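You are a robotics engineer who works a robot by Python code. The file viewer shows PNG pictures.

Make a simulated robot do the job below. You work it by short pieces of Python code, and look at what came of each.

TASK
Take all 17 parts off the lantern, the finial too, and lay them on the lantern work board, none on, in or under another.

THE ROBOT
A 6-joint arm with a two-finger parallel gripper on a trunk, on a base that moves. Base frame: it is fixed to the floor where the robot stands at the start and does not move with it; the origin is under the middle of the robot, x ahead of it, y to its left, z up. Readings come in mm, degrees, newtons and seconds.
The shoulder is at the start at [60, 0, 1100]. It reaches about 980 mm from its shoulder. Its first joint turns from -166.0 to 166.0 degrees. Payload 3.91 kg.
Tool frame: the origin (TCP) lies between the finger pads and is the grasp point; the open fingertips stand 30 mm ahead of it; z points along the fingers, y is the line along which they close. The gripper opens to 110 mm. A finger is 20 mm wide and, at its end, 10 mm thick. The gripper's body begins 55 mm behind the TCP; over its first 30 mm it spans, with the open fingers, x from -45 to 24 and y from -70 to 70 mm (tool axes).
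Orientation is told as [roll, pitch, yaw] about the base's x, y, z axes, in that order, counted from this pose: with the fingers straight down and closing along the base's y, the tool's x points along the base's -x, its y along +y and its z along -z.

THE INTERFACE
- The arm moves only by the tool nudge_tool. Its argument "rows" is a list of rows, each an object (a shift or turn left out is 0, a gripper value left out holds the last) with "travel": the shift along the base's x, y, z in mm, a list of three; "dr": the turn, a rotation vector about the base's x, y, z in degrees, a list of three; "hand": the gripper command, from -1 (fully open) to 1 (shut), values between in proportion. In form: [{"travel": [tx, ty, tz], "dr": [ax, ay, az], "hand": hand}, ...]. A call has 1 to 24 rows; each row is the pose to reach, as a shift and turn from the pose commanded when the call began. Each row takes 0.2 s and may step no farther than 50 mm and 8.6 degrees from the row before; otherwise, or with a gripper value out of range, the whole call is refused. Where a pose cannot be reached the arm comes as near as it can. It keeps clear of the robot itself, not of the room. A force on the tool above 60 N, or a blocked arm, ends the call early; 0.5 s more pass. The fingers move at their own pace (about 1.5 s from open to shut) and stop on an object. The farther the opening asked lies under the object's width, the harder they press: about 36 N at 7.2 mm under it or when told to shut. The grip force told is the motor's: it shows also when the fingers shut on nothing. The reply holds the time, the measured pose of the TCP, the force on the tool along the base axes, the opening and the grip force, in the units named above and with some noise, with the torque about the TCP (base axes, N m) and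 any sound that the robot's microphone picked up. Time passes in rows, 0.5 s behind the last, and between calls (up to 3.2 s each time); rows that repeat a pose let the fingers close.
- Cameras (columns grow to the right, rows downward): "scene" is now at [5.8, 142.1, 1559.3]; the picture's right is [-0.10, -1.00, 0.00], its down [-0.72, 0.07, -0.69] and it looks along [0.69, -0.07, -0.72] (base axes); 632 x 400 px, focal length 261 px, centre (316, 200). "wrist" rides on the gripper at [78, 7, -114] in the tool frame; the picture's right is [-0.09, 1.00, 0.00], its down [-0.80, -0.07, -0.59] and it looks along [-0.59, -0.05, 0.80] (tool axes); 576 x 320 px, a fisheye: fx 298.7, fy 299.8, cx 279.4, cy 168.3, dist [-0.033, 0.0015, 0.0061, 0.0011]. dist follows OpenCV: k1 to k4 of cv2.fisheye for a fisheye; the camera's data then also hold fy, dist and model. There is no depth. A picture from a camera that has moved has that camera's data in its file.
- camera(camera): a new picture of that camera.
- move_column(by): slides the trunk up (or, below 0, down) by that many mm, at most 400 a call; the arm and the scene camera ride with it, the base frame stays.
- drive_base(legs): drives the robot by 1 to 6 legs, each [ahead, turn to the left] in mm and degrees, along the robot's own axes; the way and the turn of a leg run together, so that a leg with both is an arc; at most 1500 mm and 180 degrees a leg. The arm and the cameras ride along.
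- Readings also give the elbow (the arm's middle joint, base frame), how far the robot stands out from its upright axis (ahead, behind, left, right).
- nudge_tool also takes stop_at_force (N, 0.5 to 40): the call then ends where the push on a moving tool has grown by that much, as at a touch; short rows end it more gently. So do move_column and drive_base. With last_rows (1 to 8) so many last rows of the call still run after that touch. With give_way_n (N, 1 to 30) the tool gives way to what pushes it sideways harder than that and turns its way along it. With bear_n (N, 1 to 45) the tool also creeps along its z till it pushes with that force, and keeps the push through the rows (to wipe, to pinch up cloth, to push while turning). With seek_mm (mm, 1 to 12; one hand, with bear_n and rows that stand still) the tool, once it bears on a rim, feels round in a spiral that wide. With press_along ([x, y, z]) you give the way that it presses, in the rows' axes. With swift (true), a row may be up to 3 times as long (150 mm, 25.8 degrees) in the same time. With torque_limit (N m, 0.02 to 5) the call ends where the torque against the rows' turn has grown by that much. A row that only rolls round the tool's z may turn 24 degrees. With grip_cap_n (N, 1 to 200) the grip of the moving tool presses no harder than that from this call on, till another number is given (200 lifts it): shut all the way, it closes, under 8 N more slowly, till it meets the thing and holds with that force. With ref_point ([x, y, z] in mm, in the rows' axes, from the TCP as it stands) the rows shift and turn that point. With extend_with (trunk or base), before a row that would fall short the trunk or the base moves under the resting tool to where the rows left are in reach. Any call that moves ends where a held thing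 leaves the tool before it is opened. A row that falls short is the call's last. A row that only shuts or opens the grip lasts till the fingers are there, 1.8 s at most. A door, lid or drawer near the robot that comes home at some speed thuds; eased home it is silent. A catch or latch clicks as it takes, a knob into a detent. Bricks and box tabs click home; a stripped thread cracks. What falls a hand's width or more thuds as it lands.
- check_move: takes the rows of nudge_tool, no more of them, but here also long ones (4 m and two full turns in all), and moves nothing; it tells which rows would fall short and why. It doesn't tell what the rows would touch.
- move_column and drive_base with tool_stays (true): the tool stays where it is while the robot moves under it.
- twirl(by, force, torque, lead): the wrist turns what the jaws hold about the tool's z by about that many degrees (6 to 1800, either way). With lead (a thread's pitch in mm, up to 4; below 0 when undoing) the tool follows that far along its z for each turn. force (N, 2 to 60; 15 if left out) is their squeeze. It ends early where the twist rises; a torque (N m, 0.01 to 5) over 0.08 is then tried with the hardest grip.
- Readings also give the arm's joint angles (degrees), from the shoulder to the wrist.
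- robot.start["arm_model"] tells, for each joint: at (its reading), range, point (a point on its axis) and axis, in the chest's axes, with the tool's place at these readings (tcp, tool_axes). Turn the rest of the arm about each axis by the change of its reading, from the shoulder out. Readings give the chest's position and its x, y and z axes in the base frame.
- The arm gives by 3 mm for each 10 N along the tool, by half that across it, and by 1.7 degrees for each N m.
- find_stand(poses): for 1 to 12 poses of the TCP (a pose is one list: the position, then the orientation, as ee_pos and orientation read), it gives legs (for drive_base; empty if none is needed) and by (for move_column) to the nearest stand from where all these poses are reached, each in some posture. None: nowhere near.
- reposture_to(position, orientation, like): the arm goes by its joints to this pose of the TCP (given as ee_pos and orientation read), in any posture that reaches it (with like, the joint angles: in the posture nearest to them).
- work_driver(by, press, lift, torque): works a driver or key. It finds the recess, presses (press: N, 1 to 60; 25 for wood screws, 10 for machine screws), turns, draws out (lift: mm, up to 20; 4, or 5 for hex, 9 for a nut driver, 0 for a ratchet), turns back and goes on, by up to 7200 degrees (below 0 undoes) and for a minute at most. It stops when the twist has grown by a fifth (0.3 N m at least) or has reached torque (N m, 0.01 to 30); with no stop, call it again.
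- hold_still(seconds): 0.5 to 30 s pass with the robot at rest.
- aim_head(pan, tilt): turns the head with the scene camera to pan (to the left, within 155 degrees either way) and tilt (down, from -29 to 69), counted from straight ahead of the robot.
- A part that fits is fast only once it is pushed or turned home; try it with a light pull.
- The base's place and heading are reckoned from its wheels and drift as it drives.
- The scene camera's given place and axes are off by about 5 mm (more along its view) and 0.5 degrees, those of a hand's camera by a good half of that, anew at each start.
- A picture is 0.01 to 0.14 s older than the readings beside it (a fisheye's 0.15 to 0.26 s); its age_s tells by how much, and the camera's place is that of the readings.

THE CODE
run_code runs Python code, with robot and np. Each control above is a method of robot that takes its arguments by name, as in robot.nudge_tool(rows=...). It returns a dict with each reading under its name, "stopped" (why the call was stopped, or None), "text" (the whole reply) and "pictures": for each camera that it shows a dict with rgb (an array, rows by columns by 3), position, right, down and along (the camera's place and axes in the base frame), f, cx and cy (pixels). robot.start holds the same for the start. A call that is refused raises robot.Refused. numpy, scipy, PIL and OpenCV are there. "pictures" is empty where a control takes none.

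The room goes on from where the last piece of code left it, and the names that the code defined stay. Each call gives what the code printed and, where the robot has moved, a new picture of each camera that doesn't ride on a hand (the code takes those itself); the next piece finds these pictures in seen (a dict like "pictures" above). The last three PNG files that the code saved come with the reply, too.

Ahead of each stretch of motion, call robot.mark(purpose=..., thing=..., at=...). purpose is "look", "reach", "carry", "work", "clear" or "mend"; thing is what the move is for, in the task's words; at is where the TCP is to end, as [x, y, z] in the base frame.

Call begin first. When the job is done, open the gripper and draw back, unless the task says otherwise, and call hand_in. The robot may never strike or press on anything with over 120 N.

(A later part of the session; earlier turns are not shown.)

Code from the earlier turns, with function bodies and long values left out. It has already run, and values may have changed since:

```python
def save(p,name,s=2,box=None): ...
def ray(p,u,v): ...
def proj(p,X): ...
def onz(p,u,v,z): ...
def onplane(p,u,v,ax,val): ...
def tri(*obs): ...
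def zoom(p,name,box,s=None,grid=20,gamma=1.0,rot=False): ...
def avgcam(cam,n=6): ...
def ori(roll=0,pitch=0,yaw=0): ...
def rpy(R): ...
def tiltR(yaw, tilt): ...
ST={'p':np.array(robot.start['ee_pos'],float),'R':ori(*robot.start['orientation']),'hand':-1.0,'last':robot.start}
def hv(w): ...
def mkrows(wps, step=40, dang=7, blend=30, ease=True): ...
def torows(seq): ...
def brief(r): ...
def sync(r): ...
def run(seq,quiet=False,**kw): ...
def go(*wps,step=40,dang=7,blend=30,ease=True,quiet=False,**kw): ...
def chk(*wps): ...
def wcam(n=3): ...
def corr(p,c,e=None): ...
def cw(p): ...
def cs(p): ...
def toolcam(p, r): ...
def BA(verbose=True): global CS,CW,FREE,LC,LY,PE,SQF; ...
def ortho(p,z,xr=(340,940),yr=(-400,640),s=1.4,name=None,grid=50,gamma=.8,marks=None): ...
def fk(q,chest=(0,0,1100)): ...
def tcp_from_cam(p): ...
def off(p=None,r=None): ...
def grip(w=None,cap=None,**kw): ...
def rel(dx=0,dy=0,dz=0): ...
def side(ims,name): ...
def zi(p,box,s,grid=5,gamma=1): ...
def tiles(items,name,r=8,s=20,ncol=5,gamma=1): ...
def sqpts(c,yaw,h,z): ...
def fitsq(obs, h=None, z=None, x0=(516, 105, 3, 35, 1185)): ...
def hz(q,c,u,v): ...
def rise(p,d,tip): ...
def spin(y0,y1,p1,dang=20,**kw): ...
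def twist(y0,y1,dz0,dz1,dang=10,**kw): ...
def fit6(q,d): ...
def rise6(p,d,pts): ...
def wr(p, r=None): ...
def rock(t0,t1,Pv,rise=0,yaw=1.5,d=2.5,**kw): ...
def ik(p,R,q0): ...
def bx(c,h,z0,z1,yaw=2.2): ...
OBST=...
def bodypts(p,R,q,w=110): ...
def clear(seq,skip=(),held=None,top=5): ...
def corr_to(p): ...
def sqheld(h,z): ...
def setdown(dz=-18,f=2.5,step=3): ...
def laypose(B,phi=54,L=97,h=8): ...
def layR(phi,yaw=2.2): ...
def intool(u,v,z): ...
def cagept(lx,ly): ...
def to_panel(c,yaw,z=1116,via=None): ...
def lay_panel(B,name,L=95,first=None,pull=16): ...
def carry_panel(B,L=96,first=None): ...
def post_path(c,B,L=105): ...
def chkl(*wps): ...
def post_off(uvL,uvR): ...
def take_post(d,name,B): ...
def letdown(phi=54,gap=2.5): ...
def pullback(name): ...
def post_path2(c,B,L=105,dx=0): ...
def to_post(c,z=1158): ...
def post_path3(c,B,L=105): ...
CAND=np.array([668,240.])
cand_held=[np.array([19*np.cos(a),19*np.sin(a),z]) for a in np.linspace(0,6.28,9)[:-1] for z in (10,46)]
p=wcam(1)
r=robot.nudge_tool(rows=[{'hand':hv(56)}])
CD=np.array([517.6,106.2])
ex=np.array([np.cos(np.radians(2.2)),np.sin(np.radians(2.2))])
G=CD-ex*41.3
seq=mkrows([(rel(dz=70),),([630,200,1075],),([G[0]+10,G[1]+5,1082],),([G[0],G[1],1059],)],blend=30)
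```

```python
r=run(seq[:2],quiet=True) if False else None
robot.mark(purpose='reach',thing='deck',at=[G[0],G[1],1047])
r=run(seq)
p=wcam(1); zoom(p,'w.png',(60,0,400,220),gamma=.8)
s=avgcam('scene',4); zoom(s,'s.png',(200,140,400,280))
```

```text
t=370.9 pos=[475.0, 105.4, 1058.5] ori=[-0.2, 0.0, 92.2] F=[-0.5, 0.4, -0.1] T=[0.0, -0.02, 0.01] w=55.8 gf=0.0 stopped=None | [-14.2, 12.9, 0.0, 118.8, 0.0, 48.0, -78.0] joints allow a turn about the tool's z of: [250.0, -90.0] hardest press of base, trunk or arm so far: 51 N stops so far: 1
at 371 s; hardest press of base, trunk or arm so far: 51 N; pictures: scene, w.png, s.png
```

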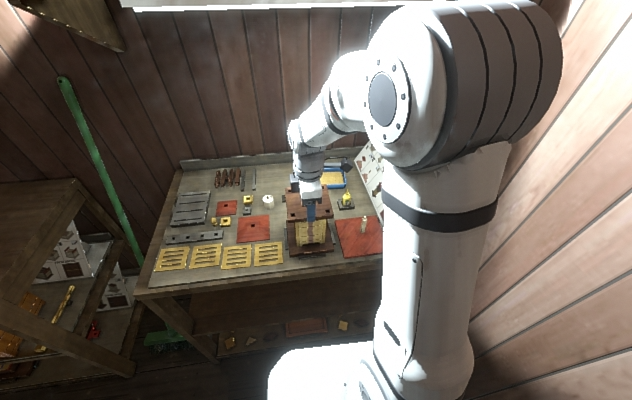

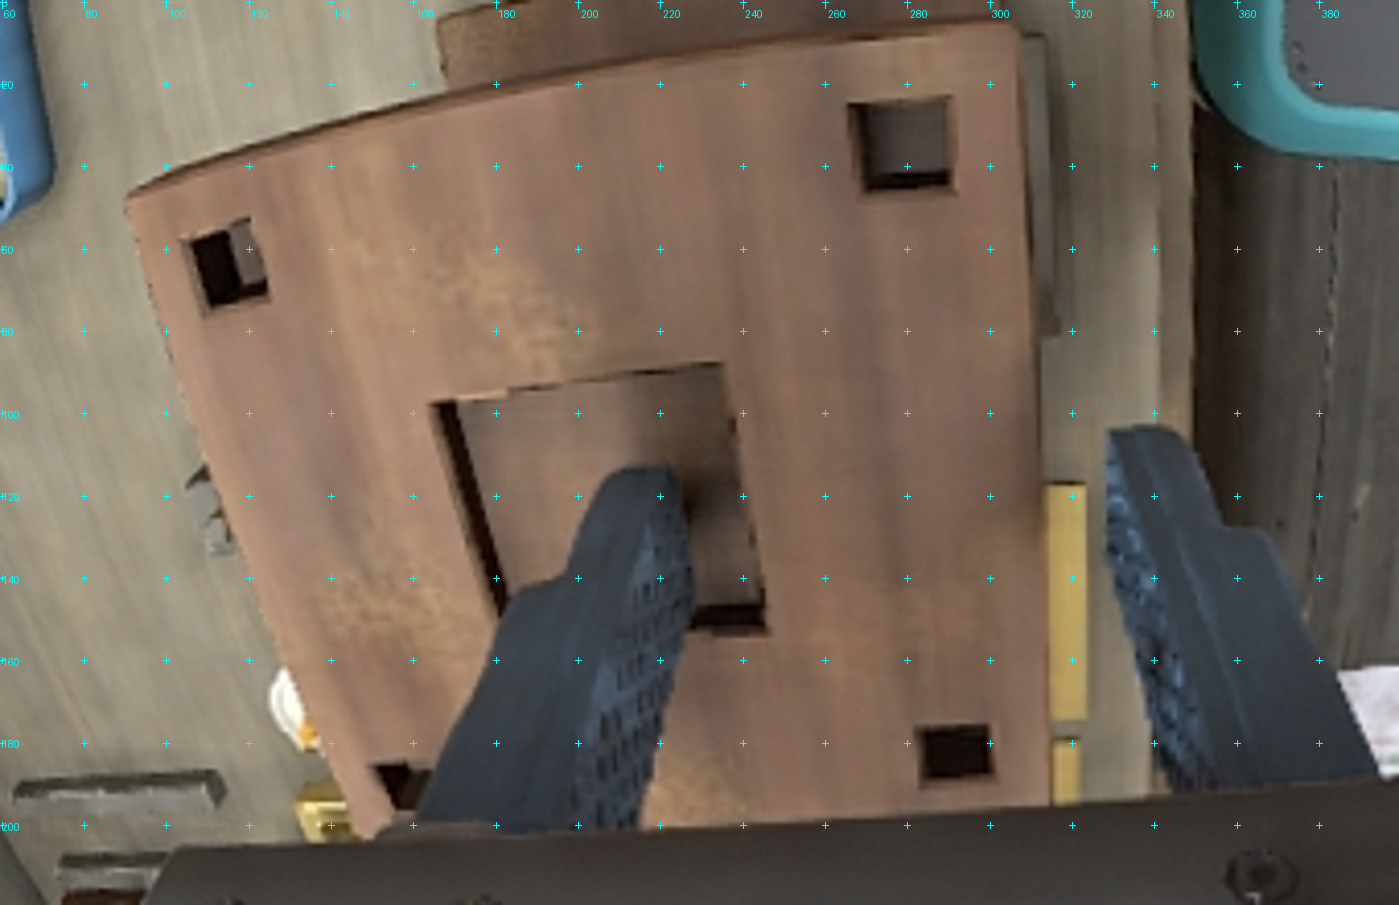

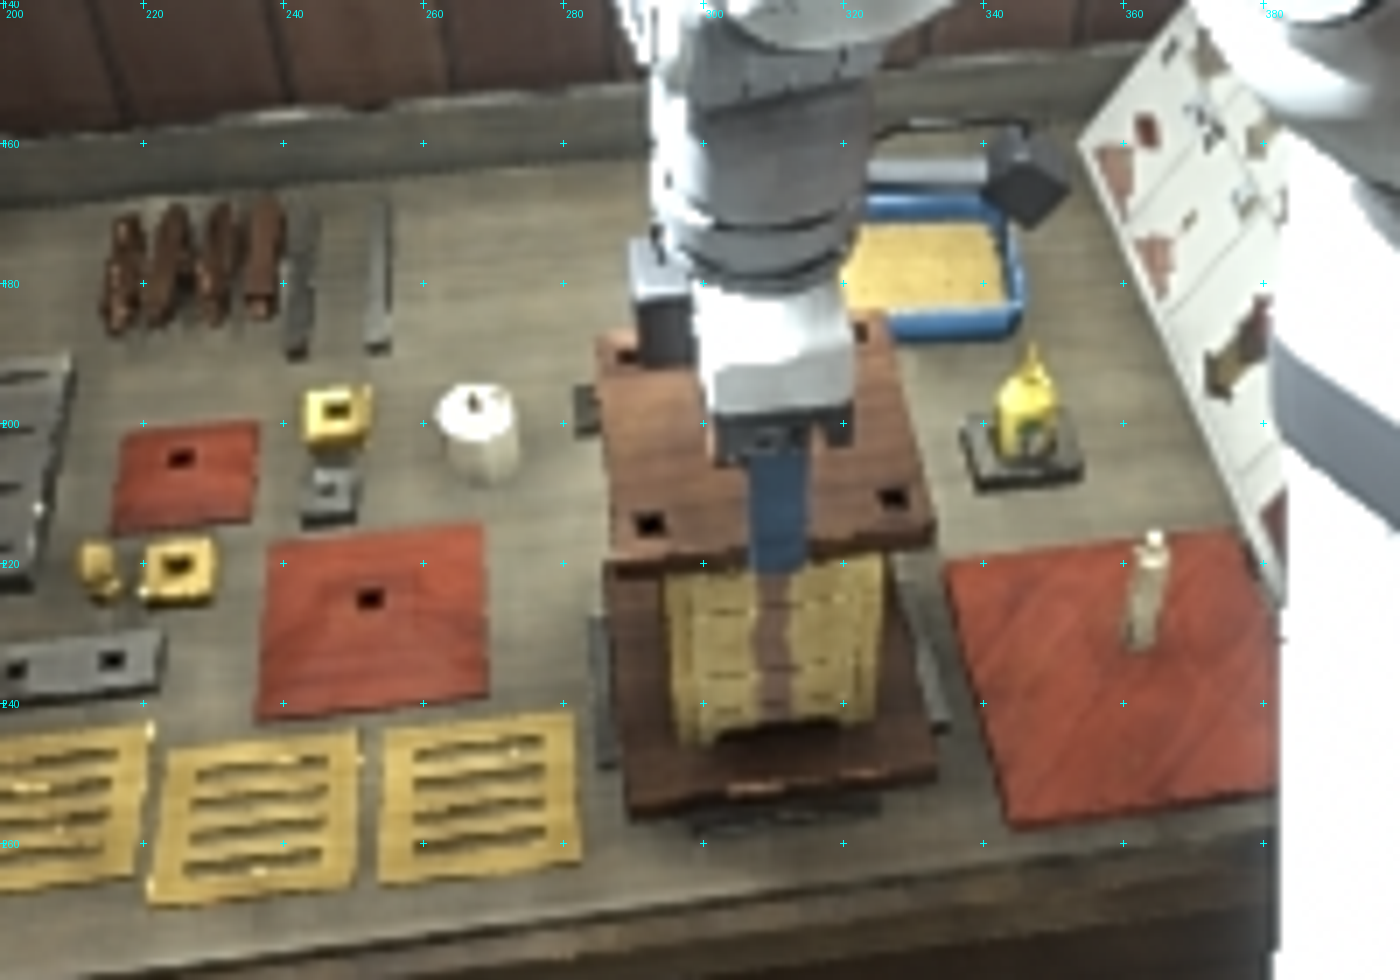

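```python
z=ST['last']['ee_pos'][2]-1020.4
for a in [(164,97),(235,87),(246,154),(307,5),(312.5,100),(314.5,194),(90,48)]: print(a,intool(*a,z).round(1))
print([ (d,intool(170.5,97,z+d).round(1), intool(245,146,z+d).round(1)) for d in (4,5,6,7)])
zoom(p,'w.png',(180,80,360,200),gamma=.6)
```

```text
(164, 97) [ 21.  -64.   38.1]
(235, 87) [ 21.  -21.3  38.1]
(246, 154) [-23.3 -21.6  38.1]
(307, 5) [62.4 20.5 38.1]
(312.5, 100) [ 9.2 20.5 38.1]
(314.5, 194) [-60.   19.9  38.1]
(90, 48) [  61.5 -105.3   38.1]
[(4, array([ 18.8, -61.7,  42.1]), array([-19.9, -22.1,  42.1])), (5, array([ 18.5, -62.2,  43.1]), array([-20.5, -22.3,  43.1])), (6, array([ 18.1, -62.6,  44.1]), array([-21.2, -22.5,  44.1])), (7, array([ 17.7, -63.1,  45.1]), array([-21.8, -22.7,  45.1]))]
at 371 s; hardest press of base, trunk or arm so far: 51 N; pictures: w.png
```

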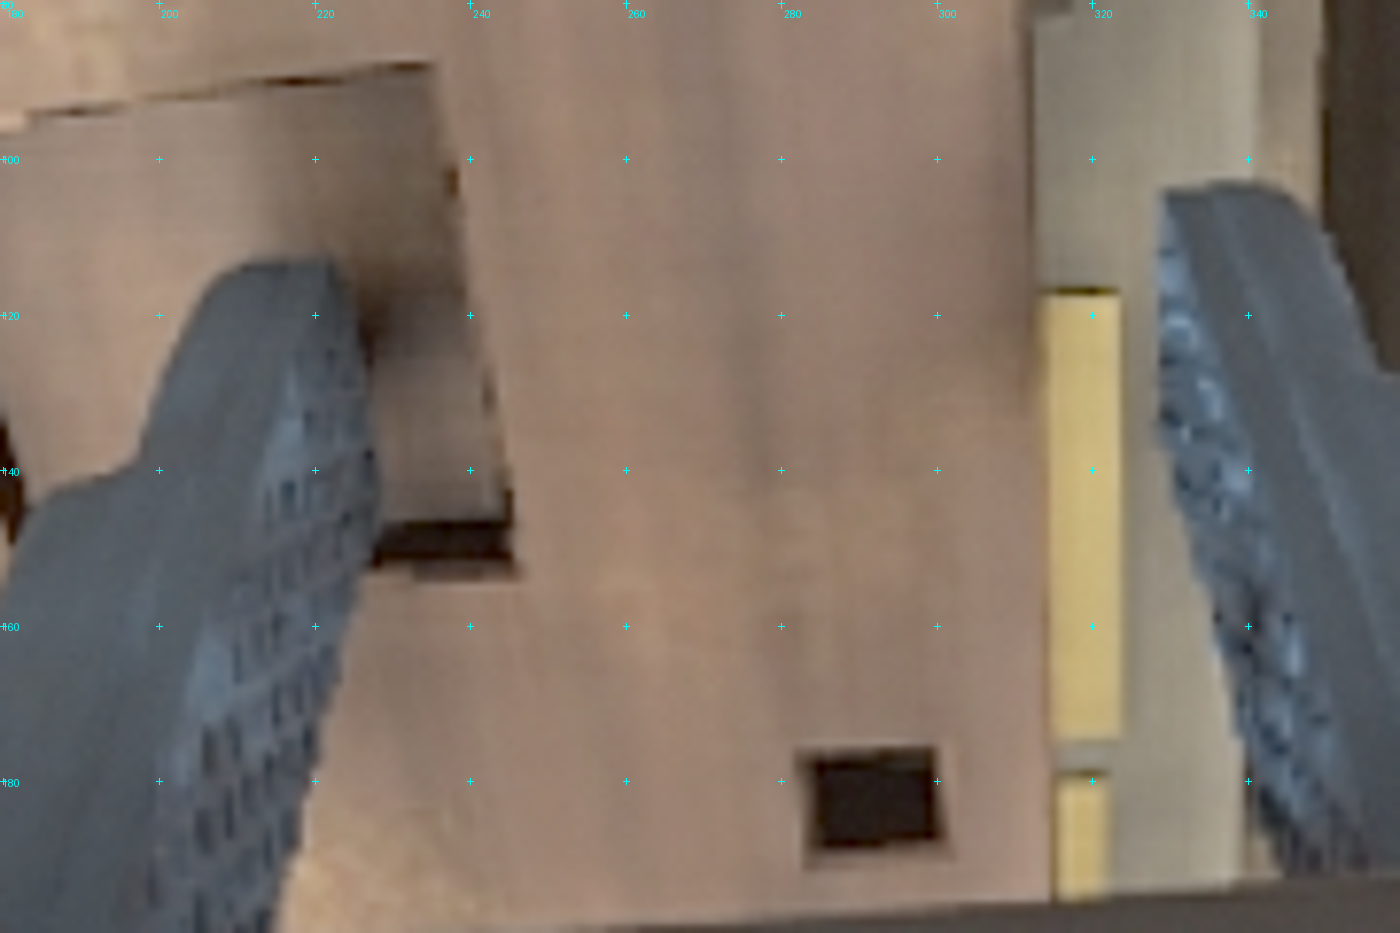

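```python
r=go((rel(dz=-16),),step=2,ease=False,stop_at_force=2)
print(ST['p'])
p=wcam(1); zoom(p,'w.png',(60,0,400,220),gamma=.8)
```

```text
t=372.8 pos=[474.0, 105.4, 1047.5] ori=[-0.2, 0.0, 92.2] F=[-0.2, 0.2, 2.3] T=[-0.01, -0.01, 0.01] w=55.8 gf=0.0 stopped=stopped in row 7: the force on the tool changed by as much as was asked; the commanded pose now lies on the row's line, as far along as the tool got | [-14.2, 13.7, 0.0, 119.6, -0.1, 46.3, -78.0] joints allow a turn about the tool's z of: [250.0, -90.0] hardest press of base, trunk or arm so far: 51 N stops so far: 1 stopped in row 7: the force on the tool changed by as much as was asked; the commanded pose now lies on the row's line, as far along as the tool got
[ 474.   105.4 1047.5]
at 373 s; hardest press of base, trunk or arm so far: 51 N; pictures: scene, w.png
```

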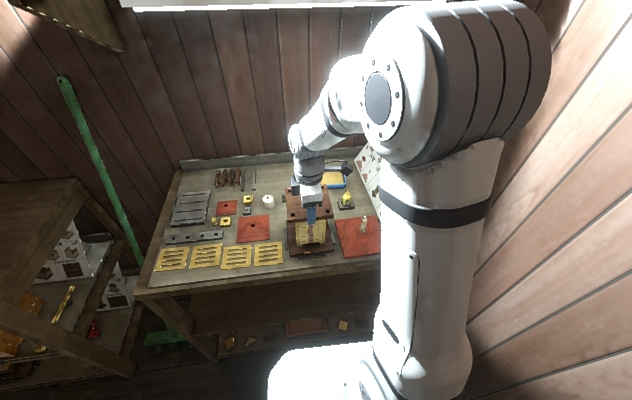

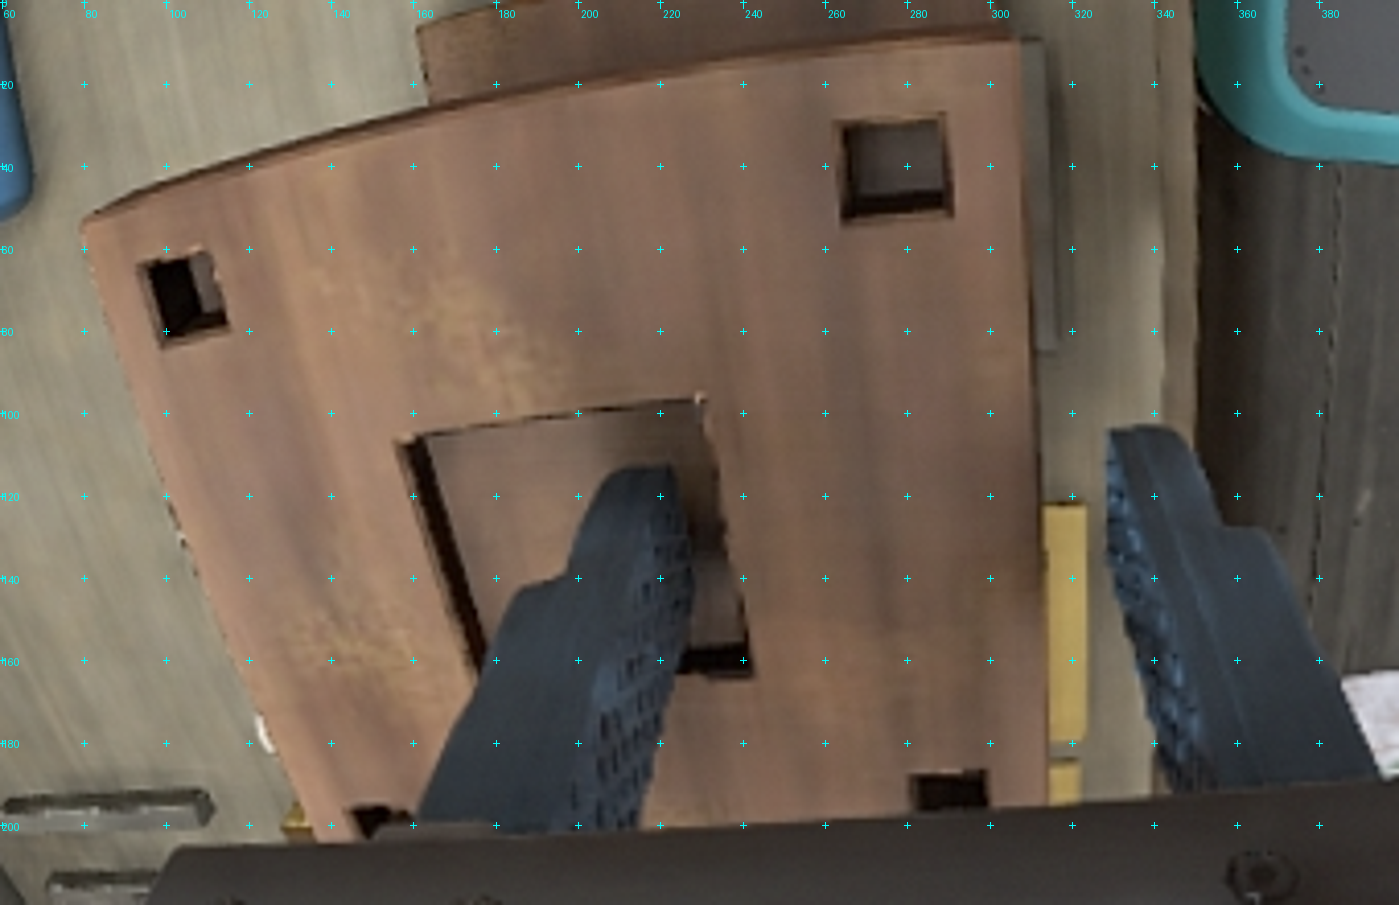

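```python
z=ST['last']['ee_pos'][2]-1020.4
a=intool(231.5,96.5,z);b=intool(312.5,125,z);print(a,b)
d=ST['R'].apply([0,(a[1]+b[1])/2,0])+[0,0,.3];print(d)
r=run([(ST['p']+d,ST['R'],ST['hand'])],quiet=True) if abs(d[0])>1 else None
r=grip(cap=30); assert 36<r['grip_width']<44
s0=avgcam('scene',4)
robot.mark(purpose='carry',thing='deck',at=[769,213,890])
r=go((rel(dz=24),),step=4,ease=False,stop_at_force=6)
p=wcam(1); zoom(p,'w.png',(60,0,400,220),gamma=.8)
s=avgcam('scene',4); zoom(s,'s.png',(260,170,360,270),gamma=.7);zoom(s0,'s0.png',(260,170,360,270),gamma=.7)
```

```text
[ 19.97383032 -21.77076894  27.1       ] [-0.6942052  19.09031135 27.1       ]
[1.33923277 0.05144813 0.30467827]
t=374.4 pos=[475.7, 104.6, 1047.6] ori=[-0.3, 0.0, 91.9] F=[0.0, 0.3, 0.3] T=[0.01, -0.11, 0.08] w=41.5 gf=28.2 stopped=None | [-14.1, 13.9, 0.0, 119.4, -0.1, 46.4, -77.7] mean force: [-0.5, 0.03, 0.66] joints allow a turn about the tool's z of: [250.0, -90.0] hardest press of base, trunk or arm so far: 51 N stops so far: 1
t=376.1 pos=[475.5, 105.2, 1072.7] ori=[-0.2, 0.1, 91.8] F=[0.3, 0.1, -2.4] T=[-0.02, 0.06, -0.01] w=41.5 gf=28.3 stopped=None | [-14.2, 11.7, 0.0, 117.7, -0.1, 50.4, -77.6] joints allow a turn about the tool's z of: [250.0, -90.0] hardest press of base, trunk or arm so far: 51 N stops so far: 1
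at 376 s; hardest press of base, trunk or arm so far: 51 N; pictures: scene, w.png, s.png, s0.png
```

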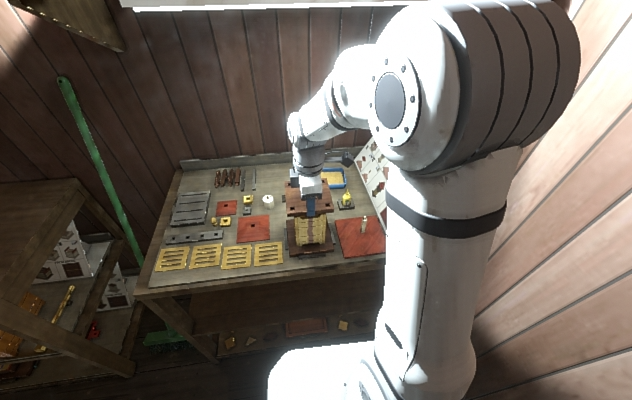

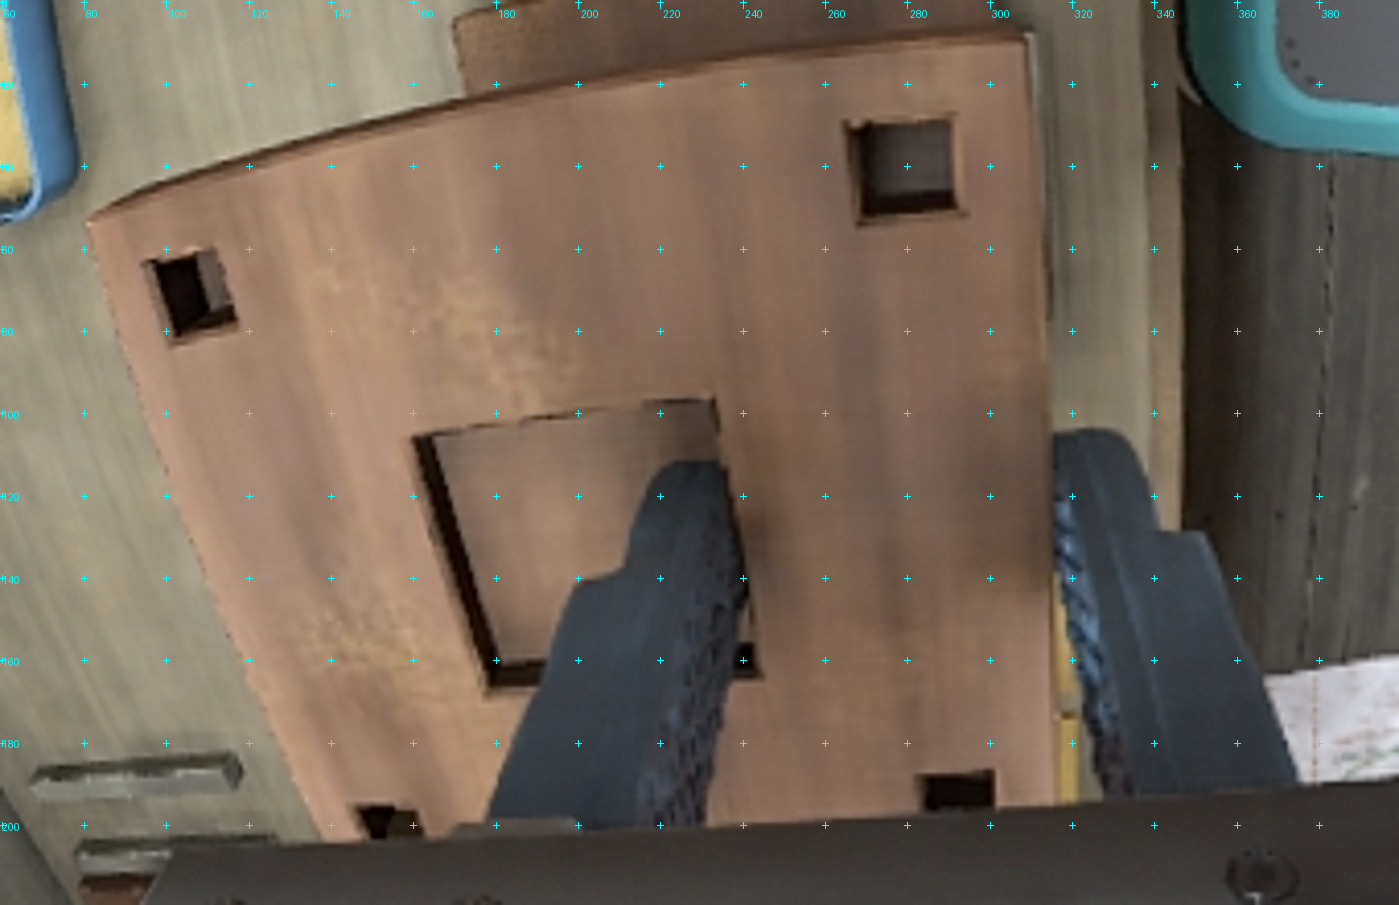

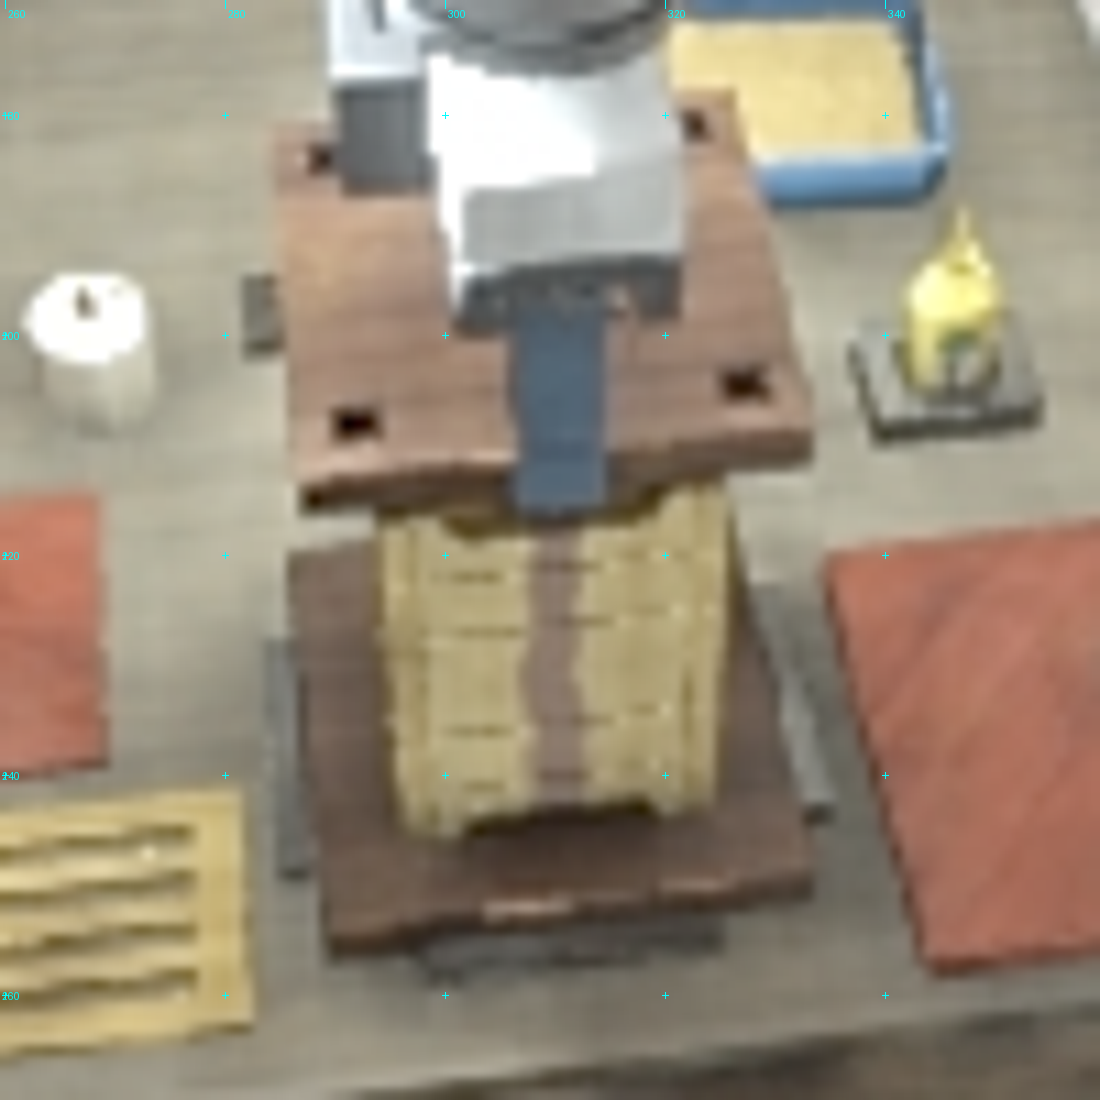

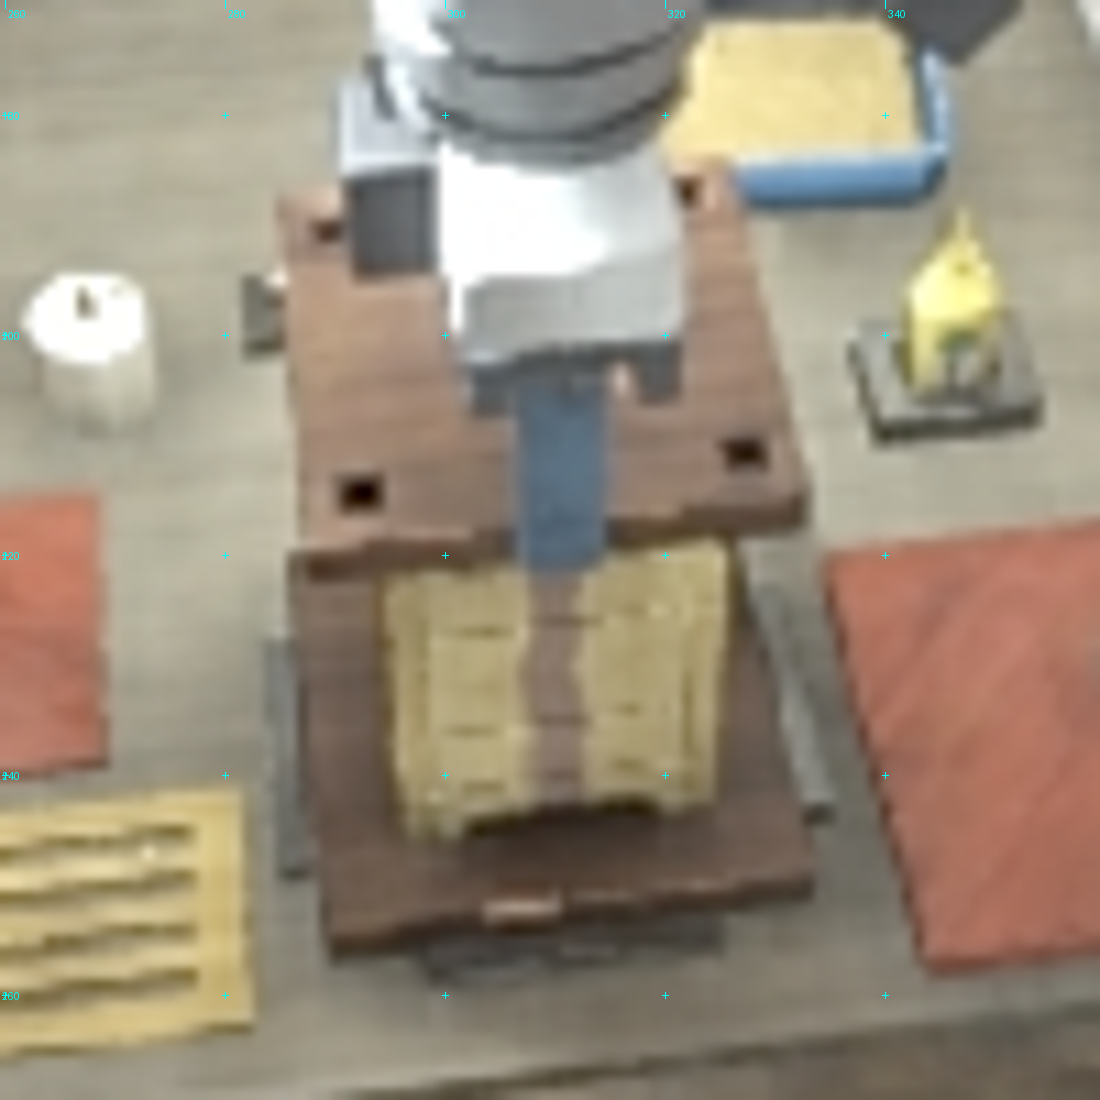

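```python
OBST.pop('deck',None)
deck_held=[np.array([x,y,z]) for x in (-62,-30,0,30,62) for y in (20,-10,-42,-75,-104) for z in (27,39)]+[np.array([x,-42+y,58]) for x in (-30,30) for y in (-30,30)]
DK=np.array([808,213.]);GD=DK-ex*42
seq=mkrows([(rel(dz=32),),([620,160,1105],),([GD[0]-8,GD[1]-3,1030],),([GD[0],GD[1],980],),([GD[0],GD[1],918],)],blend=40,step=32)
qs=clear(seq,held=deck_held,top=10)
for a in seq: print(a[0].round(0))
print(robot.check_move(rows=torows(seq))['text'][:300])
```

```text
rows 16 [('bench', 'held', 10, 15), ('ped', 'held', 21, 0), ('rails', 'held', 25, 15), ('bench', 'finger', 36, 15), ('lip', 'held', 37, 14), ('peg2', 'held', 37, 15), ('spB', 'held', 43, 15), ('ped', 'finger', 47, 0), ('peg2', 'finger', 49, 15), ('candle', 'held', 58, 14)] q end [-17.0, 66.0, 0.0, 47.0, -0.0, 67.0, -76.0]
[ 475.  105. 1089.]
[ 491.  111. 1104.]
[ 521.  123. 1104.]
[ 551.  134. 1104.]
[ 580.  145. 1105.]
[ 609.  156. 1102.]
[ 637.  166. 1094.]
[ 664.  175. 1081.]
[ 691.  185. 1067.]
[ 717.  194. 1052.]
[ 743.  203. 1037.]
[ 760.  209. 1015.]
[765. 211. 984.]
[766. 211. 953.]
[766. 211. 929.]
[766. 211. 918.]
every row is in reach
at 376 s; hardest press of base, trunk or arm so far: 51 N; pictures: scene
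```

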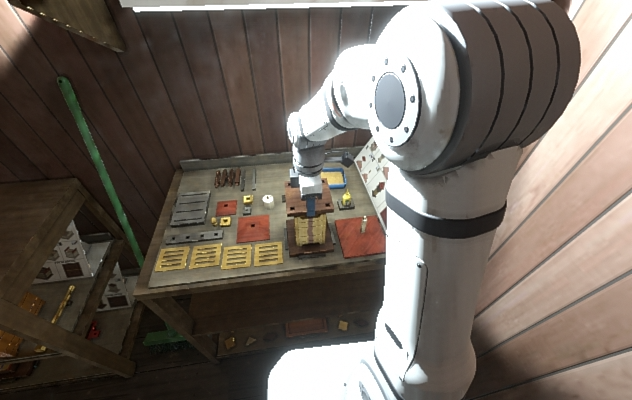

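```python
r=run(seq); assert not r['stopped']
p=wcam(1); zoom(p,'w0.png',(0,0,576,260),gamma=.8)
r=setdown(dz=-36,f=2.5,step=3.5)
p=wcam(1); zoom(p,'w.png',(0,0,576,260),gamma=.8)
s=avgcam('scene',4); zoom(s,'s.png',(240,140,380,270),gamma=.7)
```

```text
t=379.8 pos=[768.4, 210.6, 918.3] ori=[-0.1, 0.1, 91.8] F=[-0.6, -0.3, -1.6] T=[0.01, 0.08, 0.04] w=41.5 gf=28.2 stopped=None | [-16.6, 66.1, 0.0, 46.0, -0.1, 67.7, -75.1] joints allow a turn about the tool's z of: [240.0, -90.0] hardest press of base, trunk or arm so far: 51 N stops so far: 1
t=381.0 pos=[767.6, 212.5, 911.4] ori=[-0.2, 0.1, 91.8] F=[-0.2, -0.6, -0.9] T=[0.02, -0.02, 0.02] w=41.5 gf=28.5 stopped=stopped in row 4: the force on the tool changed by as much as was asked; the commanded pose now lies on the row's line, as far along as the tool got | [-16.7, 66.3, 0.0, 46.4, -0.1, 67.0, -75.1] joints allow a turn about the tool's z of: [240.0, -90.0] hardest press of base, trunk or arm so far: 51 N stops so far: 1 stopped in row 4: the force on the tool changed by as much as was asked; the commanded pose now lies on the row's line, as far along as the tool got
at 381 s; hardest press of base, trunk or arm so far: 51 N; pictures: scene, w0.png, w.png, s.png
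```

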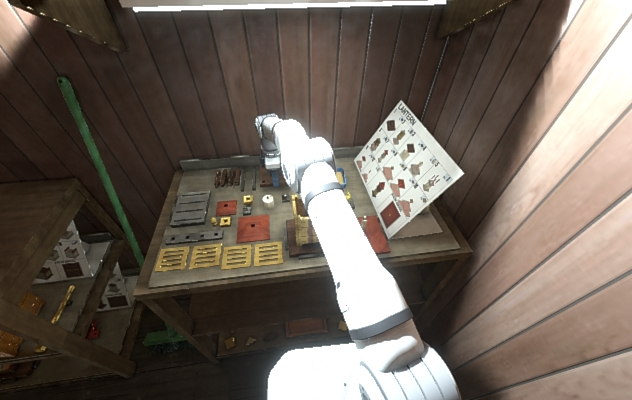

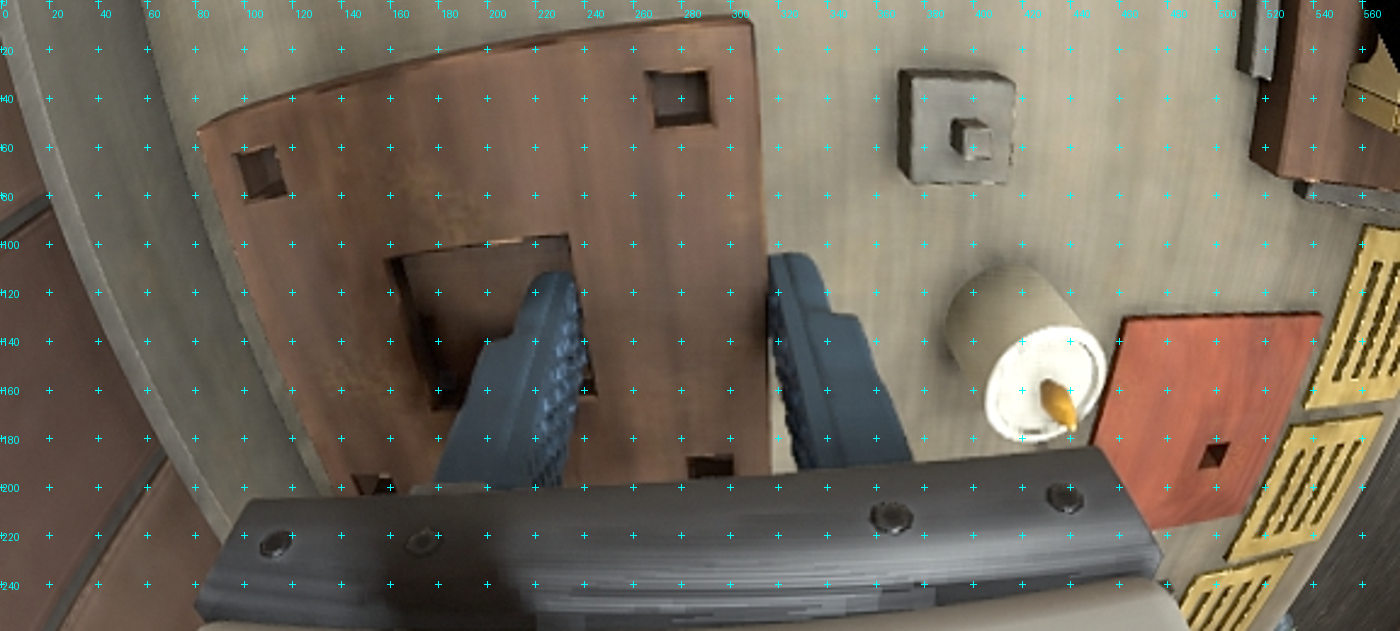

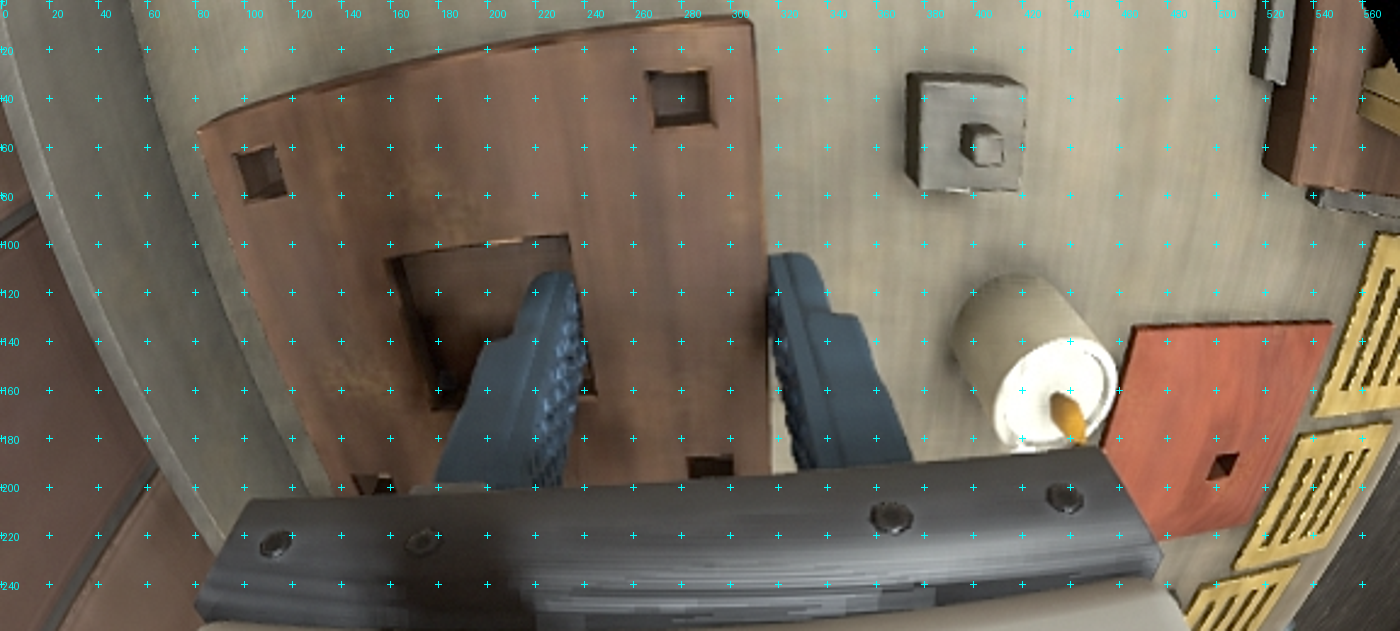

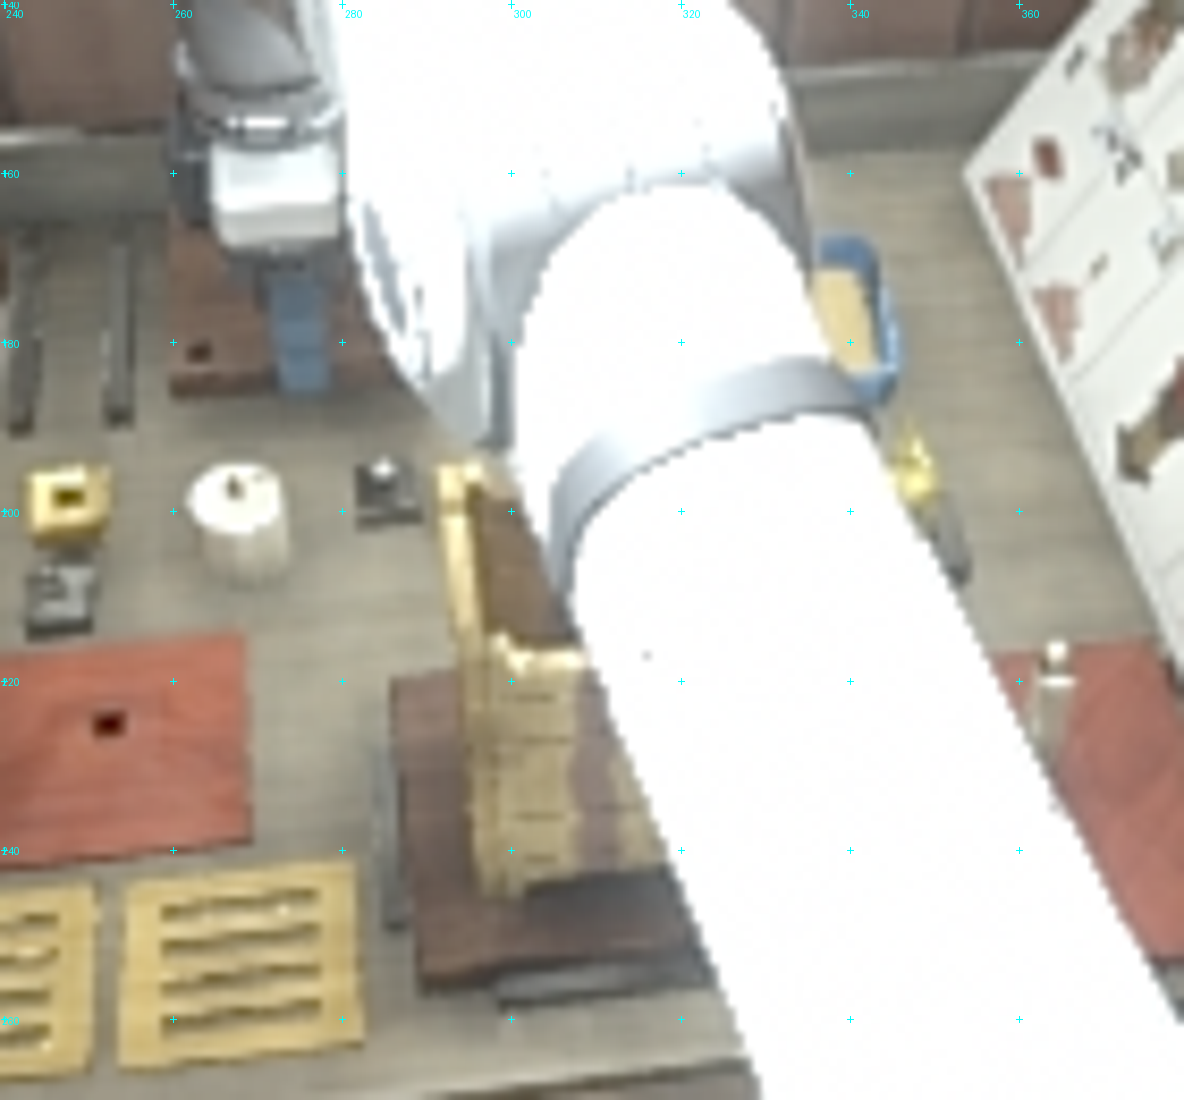

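```python
r=robot.hold_still(seconds=1.0);print(r['text'][:900])
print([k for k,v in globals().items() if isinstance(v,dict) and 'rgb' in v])
import glob,os
print(sorted(glob.glob('*.png')))
```

```text
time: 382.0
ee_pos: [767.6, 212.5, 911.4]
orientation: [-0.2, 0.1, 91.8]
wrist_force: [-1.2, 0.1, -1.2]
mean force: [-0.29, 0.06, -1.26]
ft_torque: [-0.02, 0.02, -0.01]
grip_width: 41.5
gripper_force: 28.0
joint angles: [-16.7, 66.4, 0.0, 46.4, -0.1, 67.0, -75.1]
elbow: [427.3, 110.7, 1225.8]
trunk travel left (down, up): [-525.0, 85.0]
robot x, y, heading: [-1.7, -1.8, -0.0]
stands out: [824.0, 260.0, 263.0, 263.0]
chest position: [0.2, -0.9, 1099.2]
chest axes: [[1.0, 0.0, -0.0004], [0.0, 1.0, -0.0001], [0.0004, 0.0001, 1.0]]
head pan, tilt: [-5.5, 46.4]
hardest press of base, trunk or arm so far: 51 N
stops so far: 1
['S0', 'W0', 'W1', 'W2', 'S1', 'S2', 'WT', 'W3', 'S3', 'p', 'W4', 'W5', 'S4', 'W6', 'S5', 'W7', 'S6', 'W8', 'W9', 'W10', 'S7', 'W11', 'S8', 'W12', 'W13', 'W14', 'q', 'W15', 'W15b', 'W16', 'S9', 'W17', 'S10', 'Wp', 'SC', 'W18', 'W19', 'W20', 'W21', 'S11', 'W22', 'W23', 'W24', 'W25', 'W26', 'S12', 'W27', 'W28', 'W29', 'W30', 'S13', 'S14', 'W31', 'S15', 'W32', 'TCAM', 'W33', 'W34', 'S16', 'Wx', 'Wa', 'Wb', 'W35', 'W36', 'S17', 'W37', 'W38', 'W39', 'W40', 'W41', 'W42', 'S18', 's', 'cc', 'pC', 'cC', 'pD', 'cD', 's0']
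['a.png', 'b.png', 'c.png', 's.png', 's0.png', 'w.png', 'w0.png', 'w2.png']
at 382 s; hardest press of base, trunk or arm so far: 51 N; pictures: scene
```

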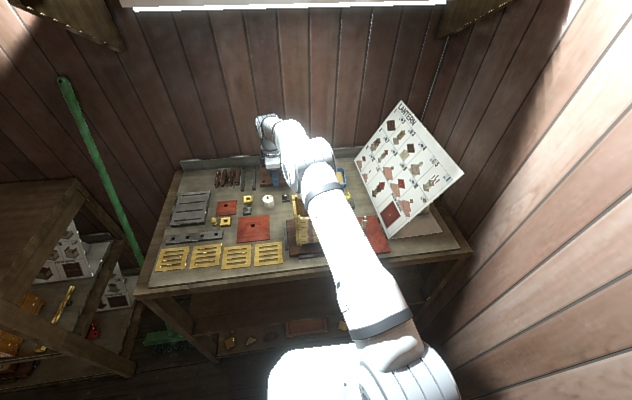

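```python
import cv2
from PIL import Image
s=avgcam('scene',10)
im=np.asarray(s['rgb']).astype(np.float32)
src=np.float32([[401,100],[464.5,174],[392,238.5],[353.5,160]])
dst=np.float32([[0,0],[1200,0],[1200,1100],[0,1100]])
H=cv2.getPerspectiveTransform(src,dst)
o=cv2.warpPerspective(im,H,(1200,1100),flags=cv2.INTER_CUBIC)
Image.fromarray(np.clip(o,0,255).astype(np.uint8)).save('a.png')
zoom(s,'s.png',(245,150,305,205),gamma=.7)
```

```text
at 382 s; hardest press of base, trunk or arm so far: 51 N; pictures: a.png, s.png
```

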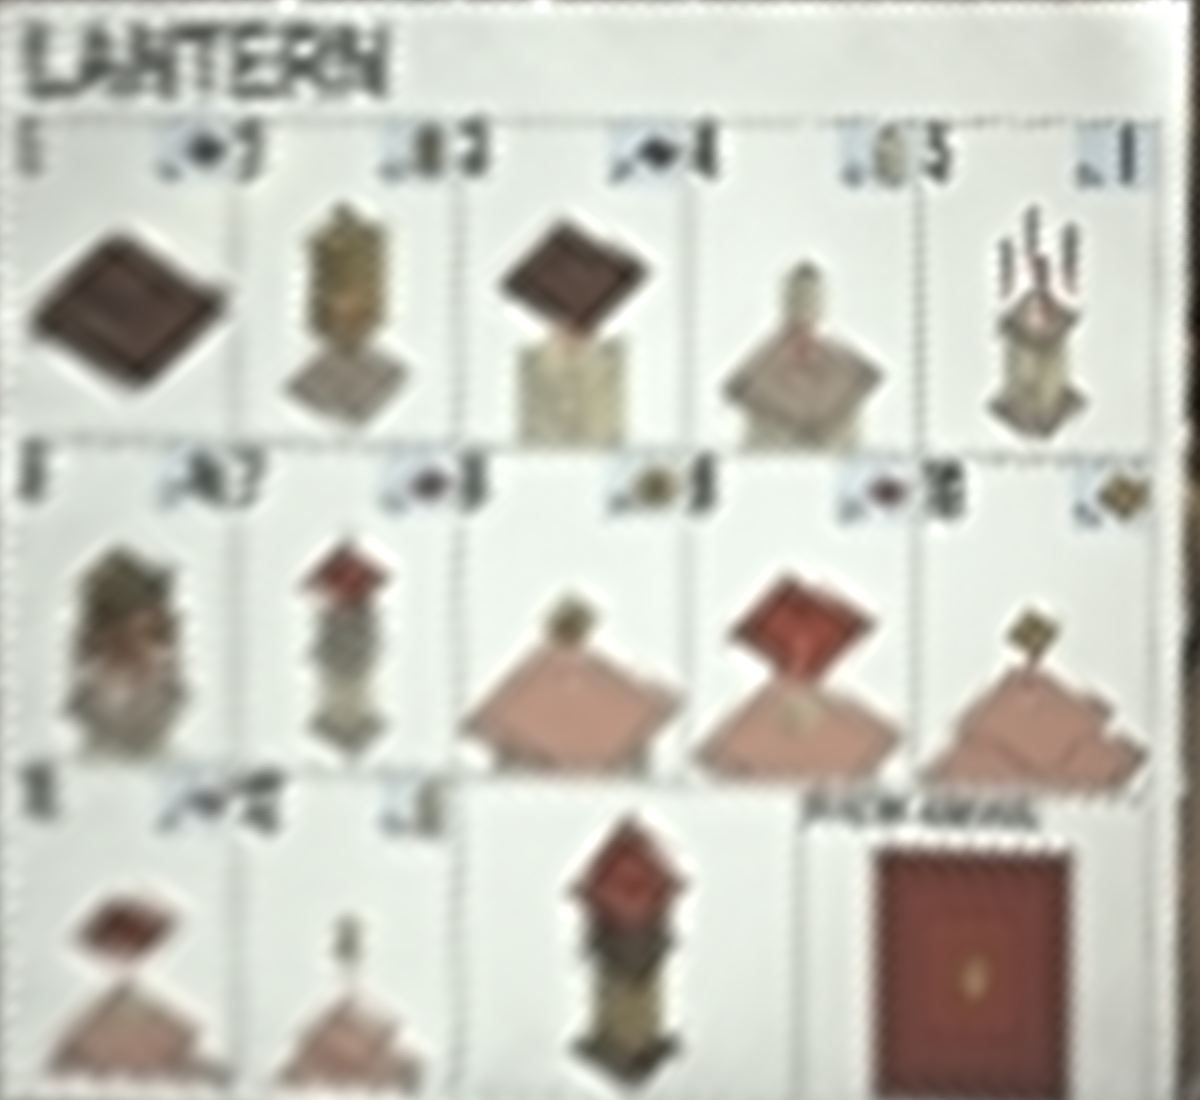

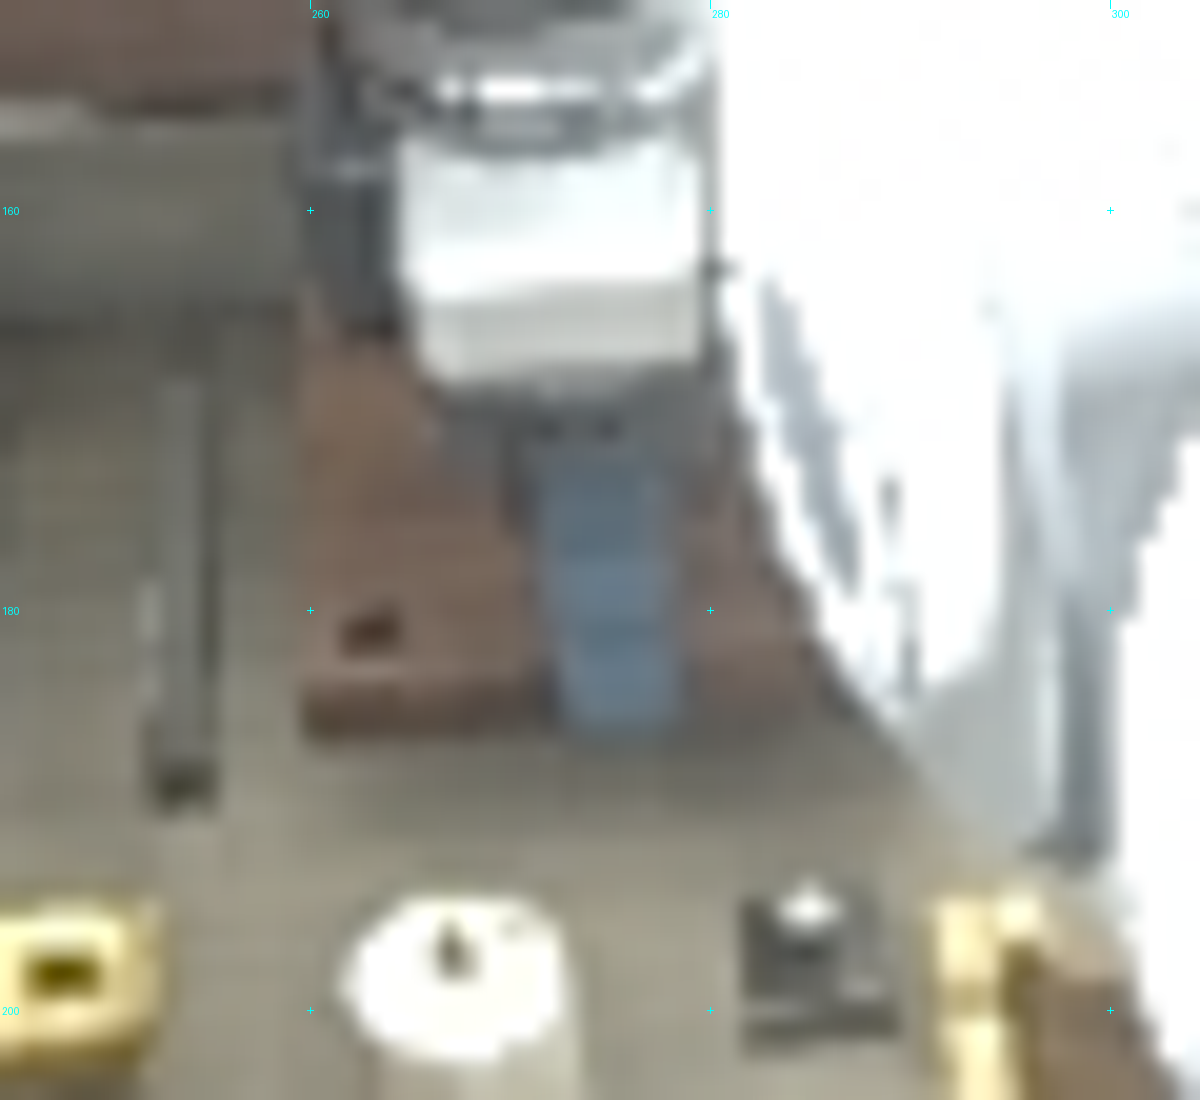

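```python
r=setdown(dz=-28,f=4,step=3)
p=wcam(1); zoom(p,'w.png',(0,0,576,260),gamma=.8)
```

```text
t=383.1 pos=[767.9, 212.0, 911.4] ori=[-0.2, 0.1, 91.8] F=[-0.1, -0.9, -1.5] T=[-0.02, 0.06, 0.0] w=41.5 gf=28.6 stopped=stopped in row 3: the force on the tool changed by as much as was asked; the commanded pose now lies on the row's line, as far along as the tool got | [-16.6, 66.4, 0.0, 46.3, -0.1, 67.0, -75.1] joints allow a turn about the tool's z of: [240.0, -90.0] hardest press of base, trunk or arm so far: 51 N stops so far: 1 stopped in row 3: the force on the tool changed by as much as was asked; the commanded pose now lies on the row's line, as far along as the tool got
at 383 s; hardest press of base, trunk or arm so far: 51 N; pictures: scene, w.png
```

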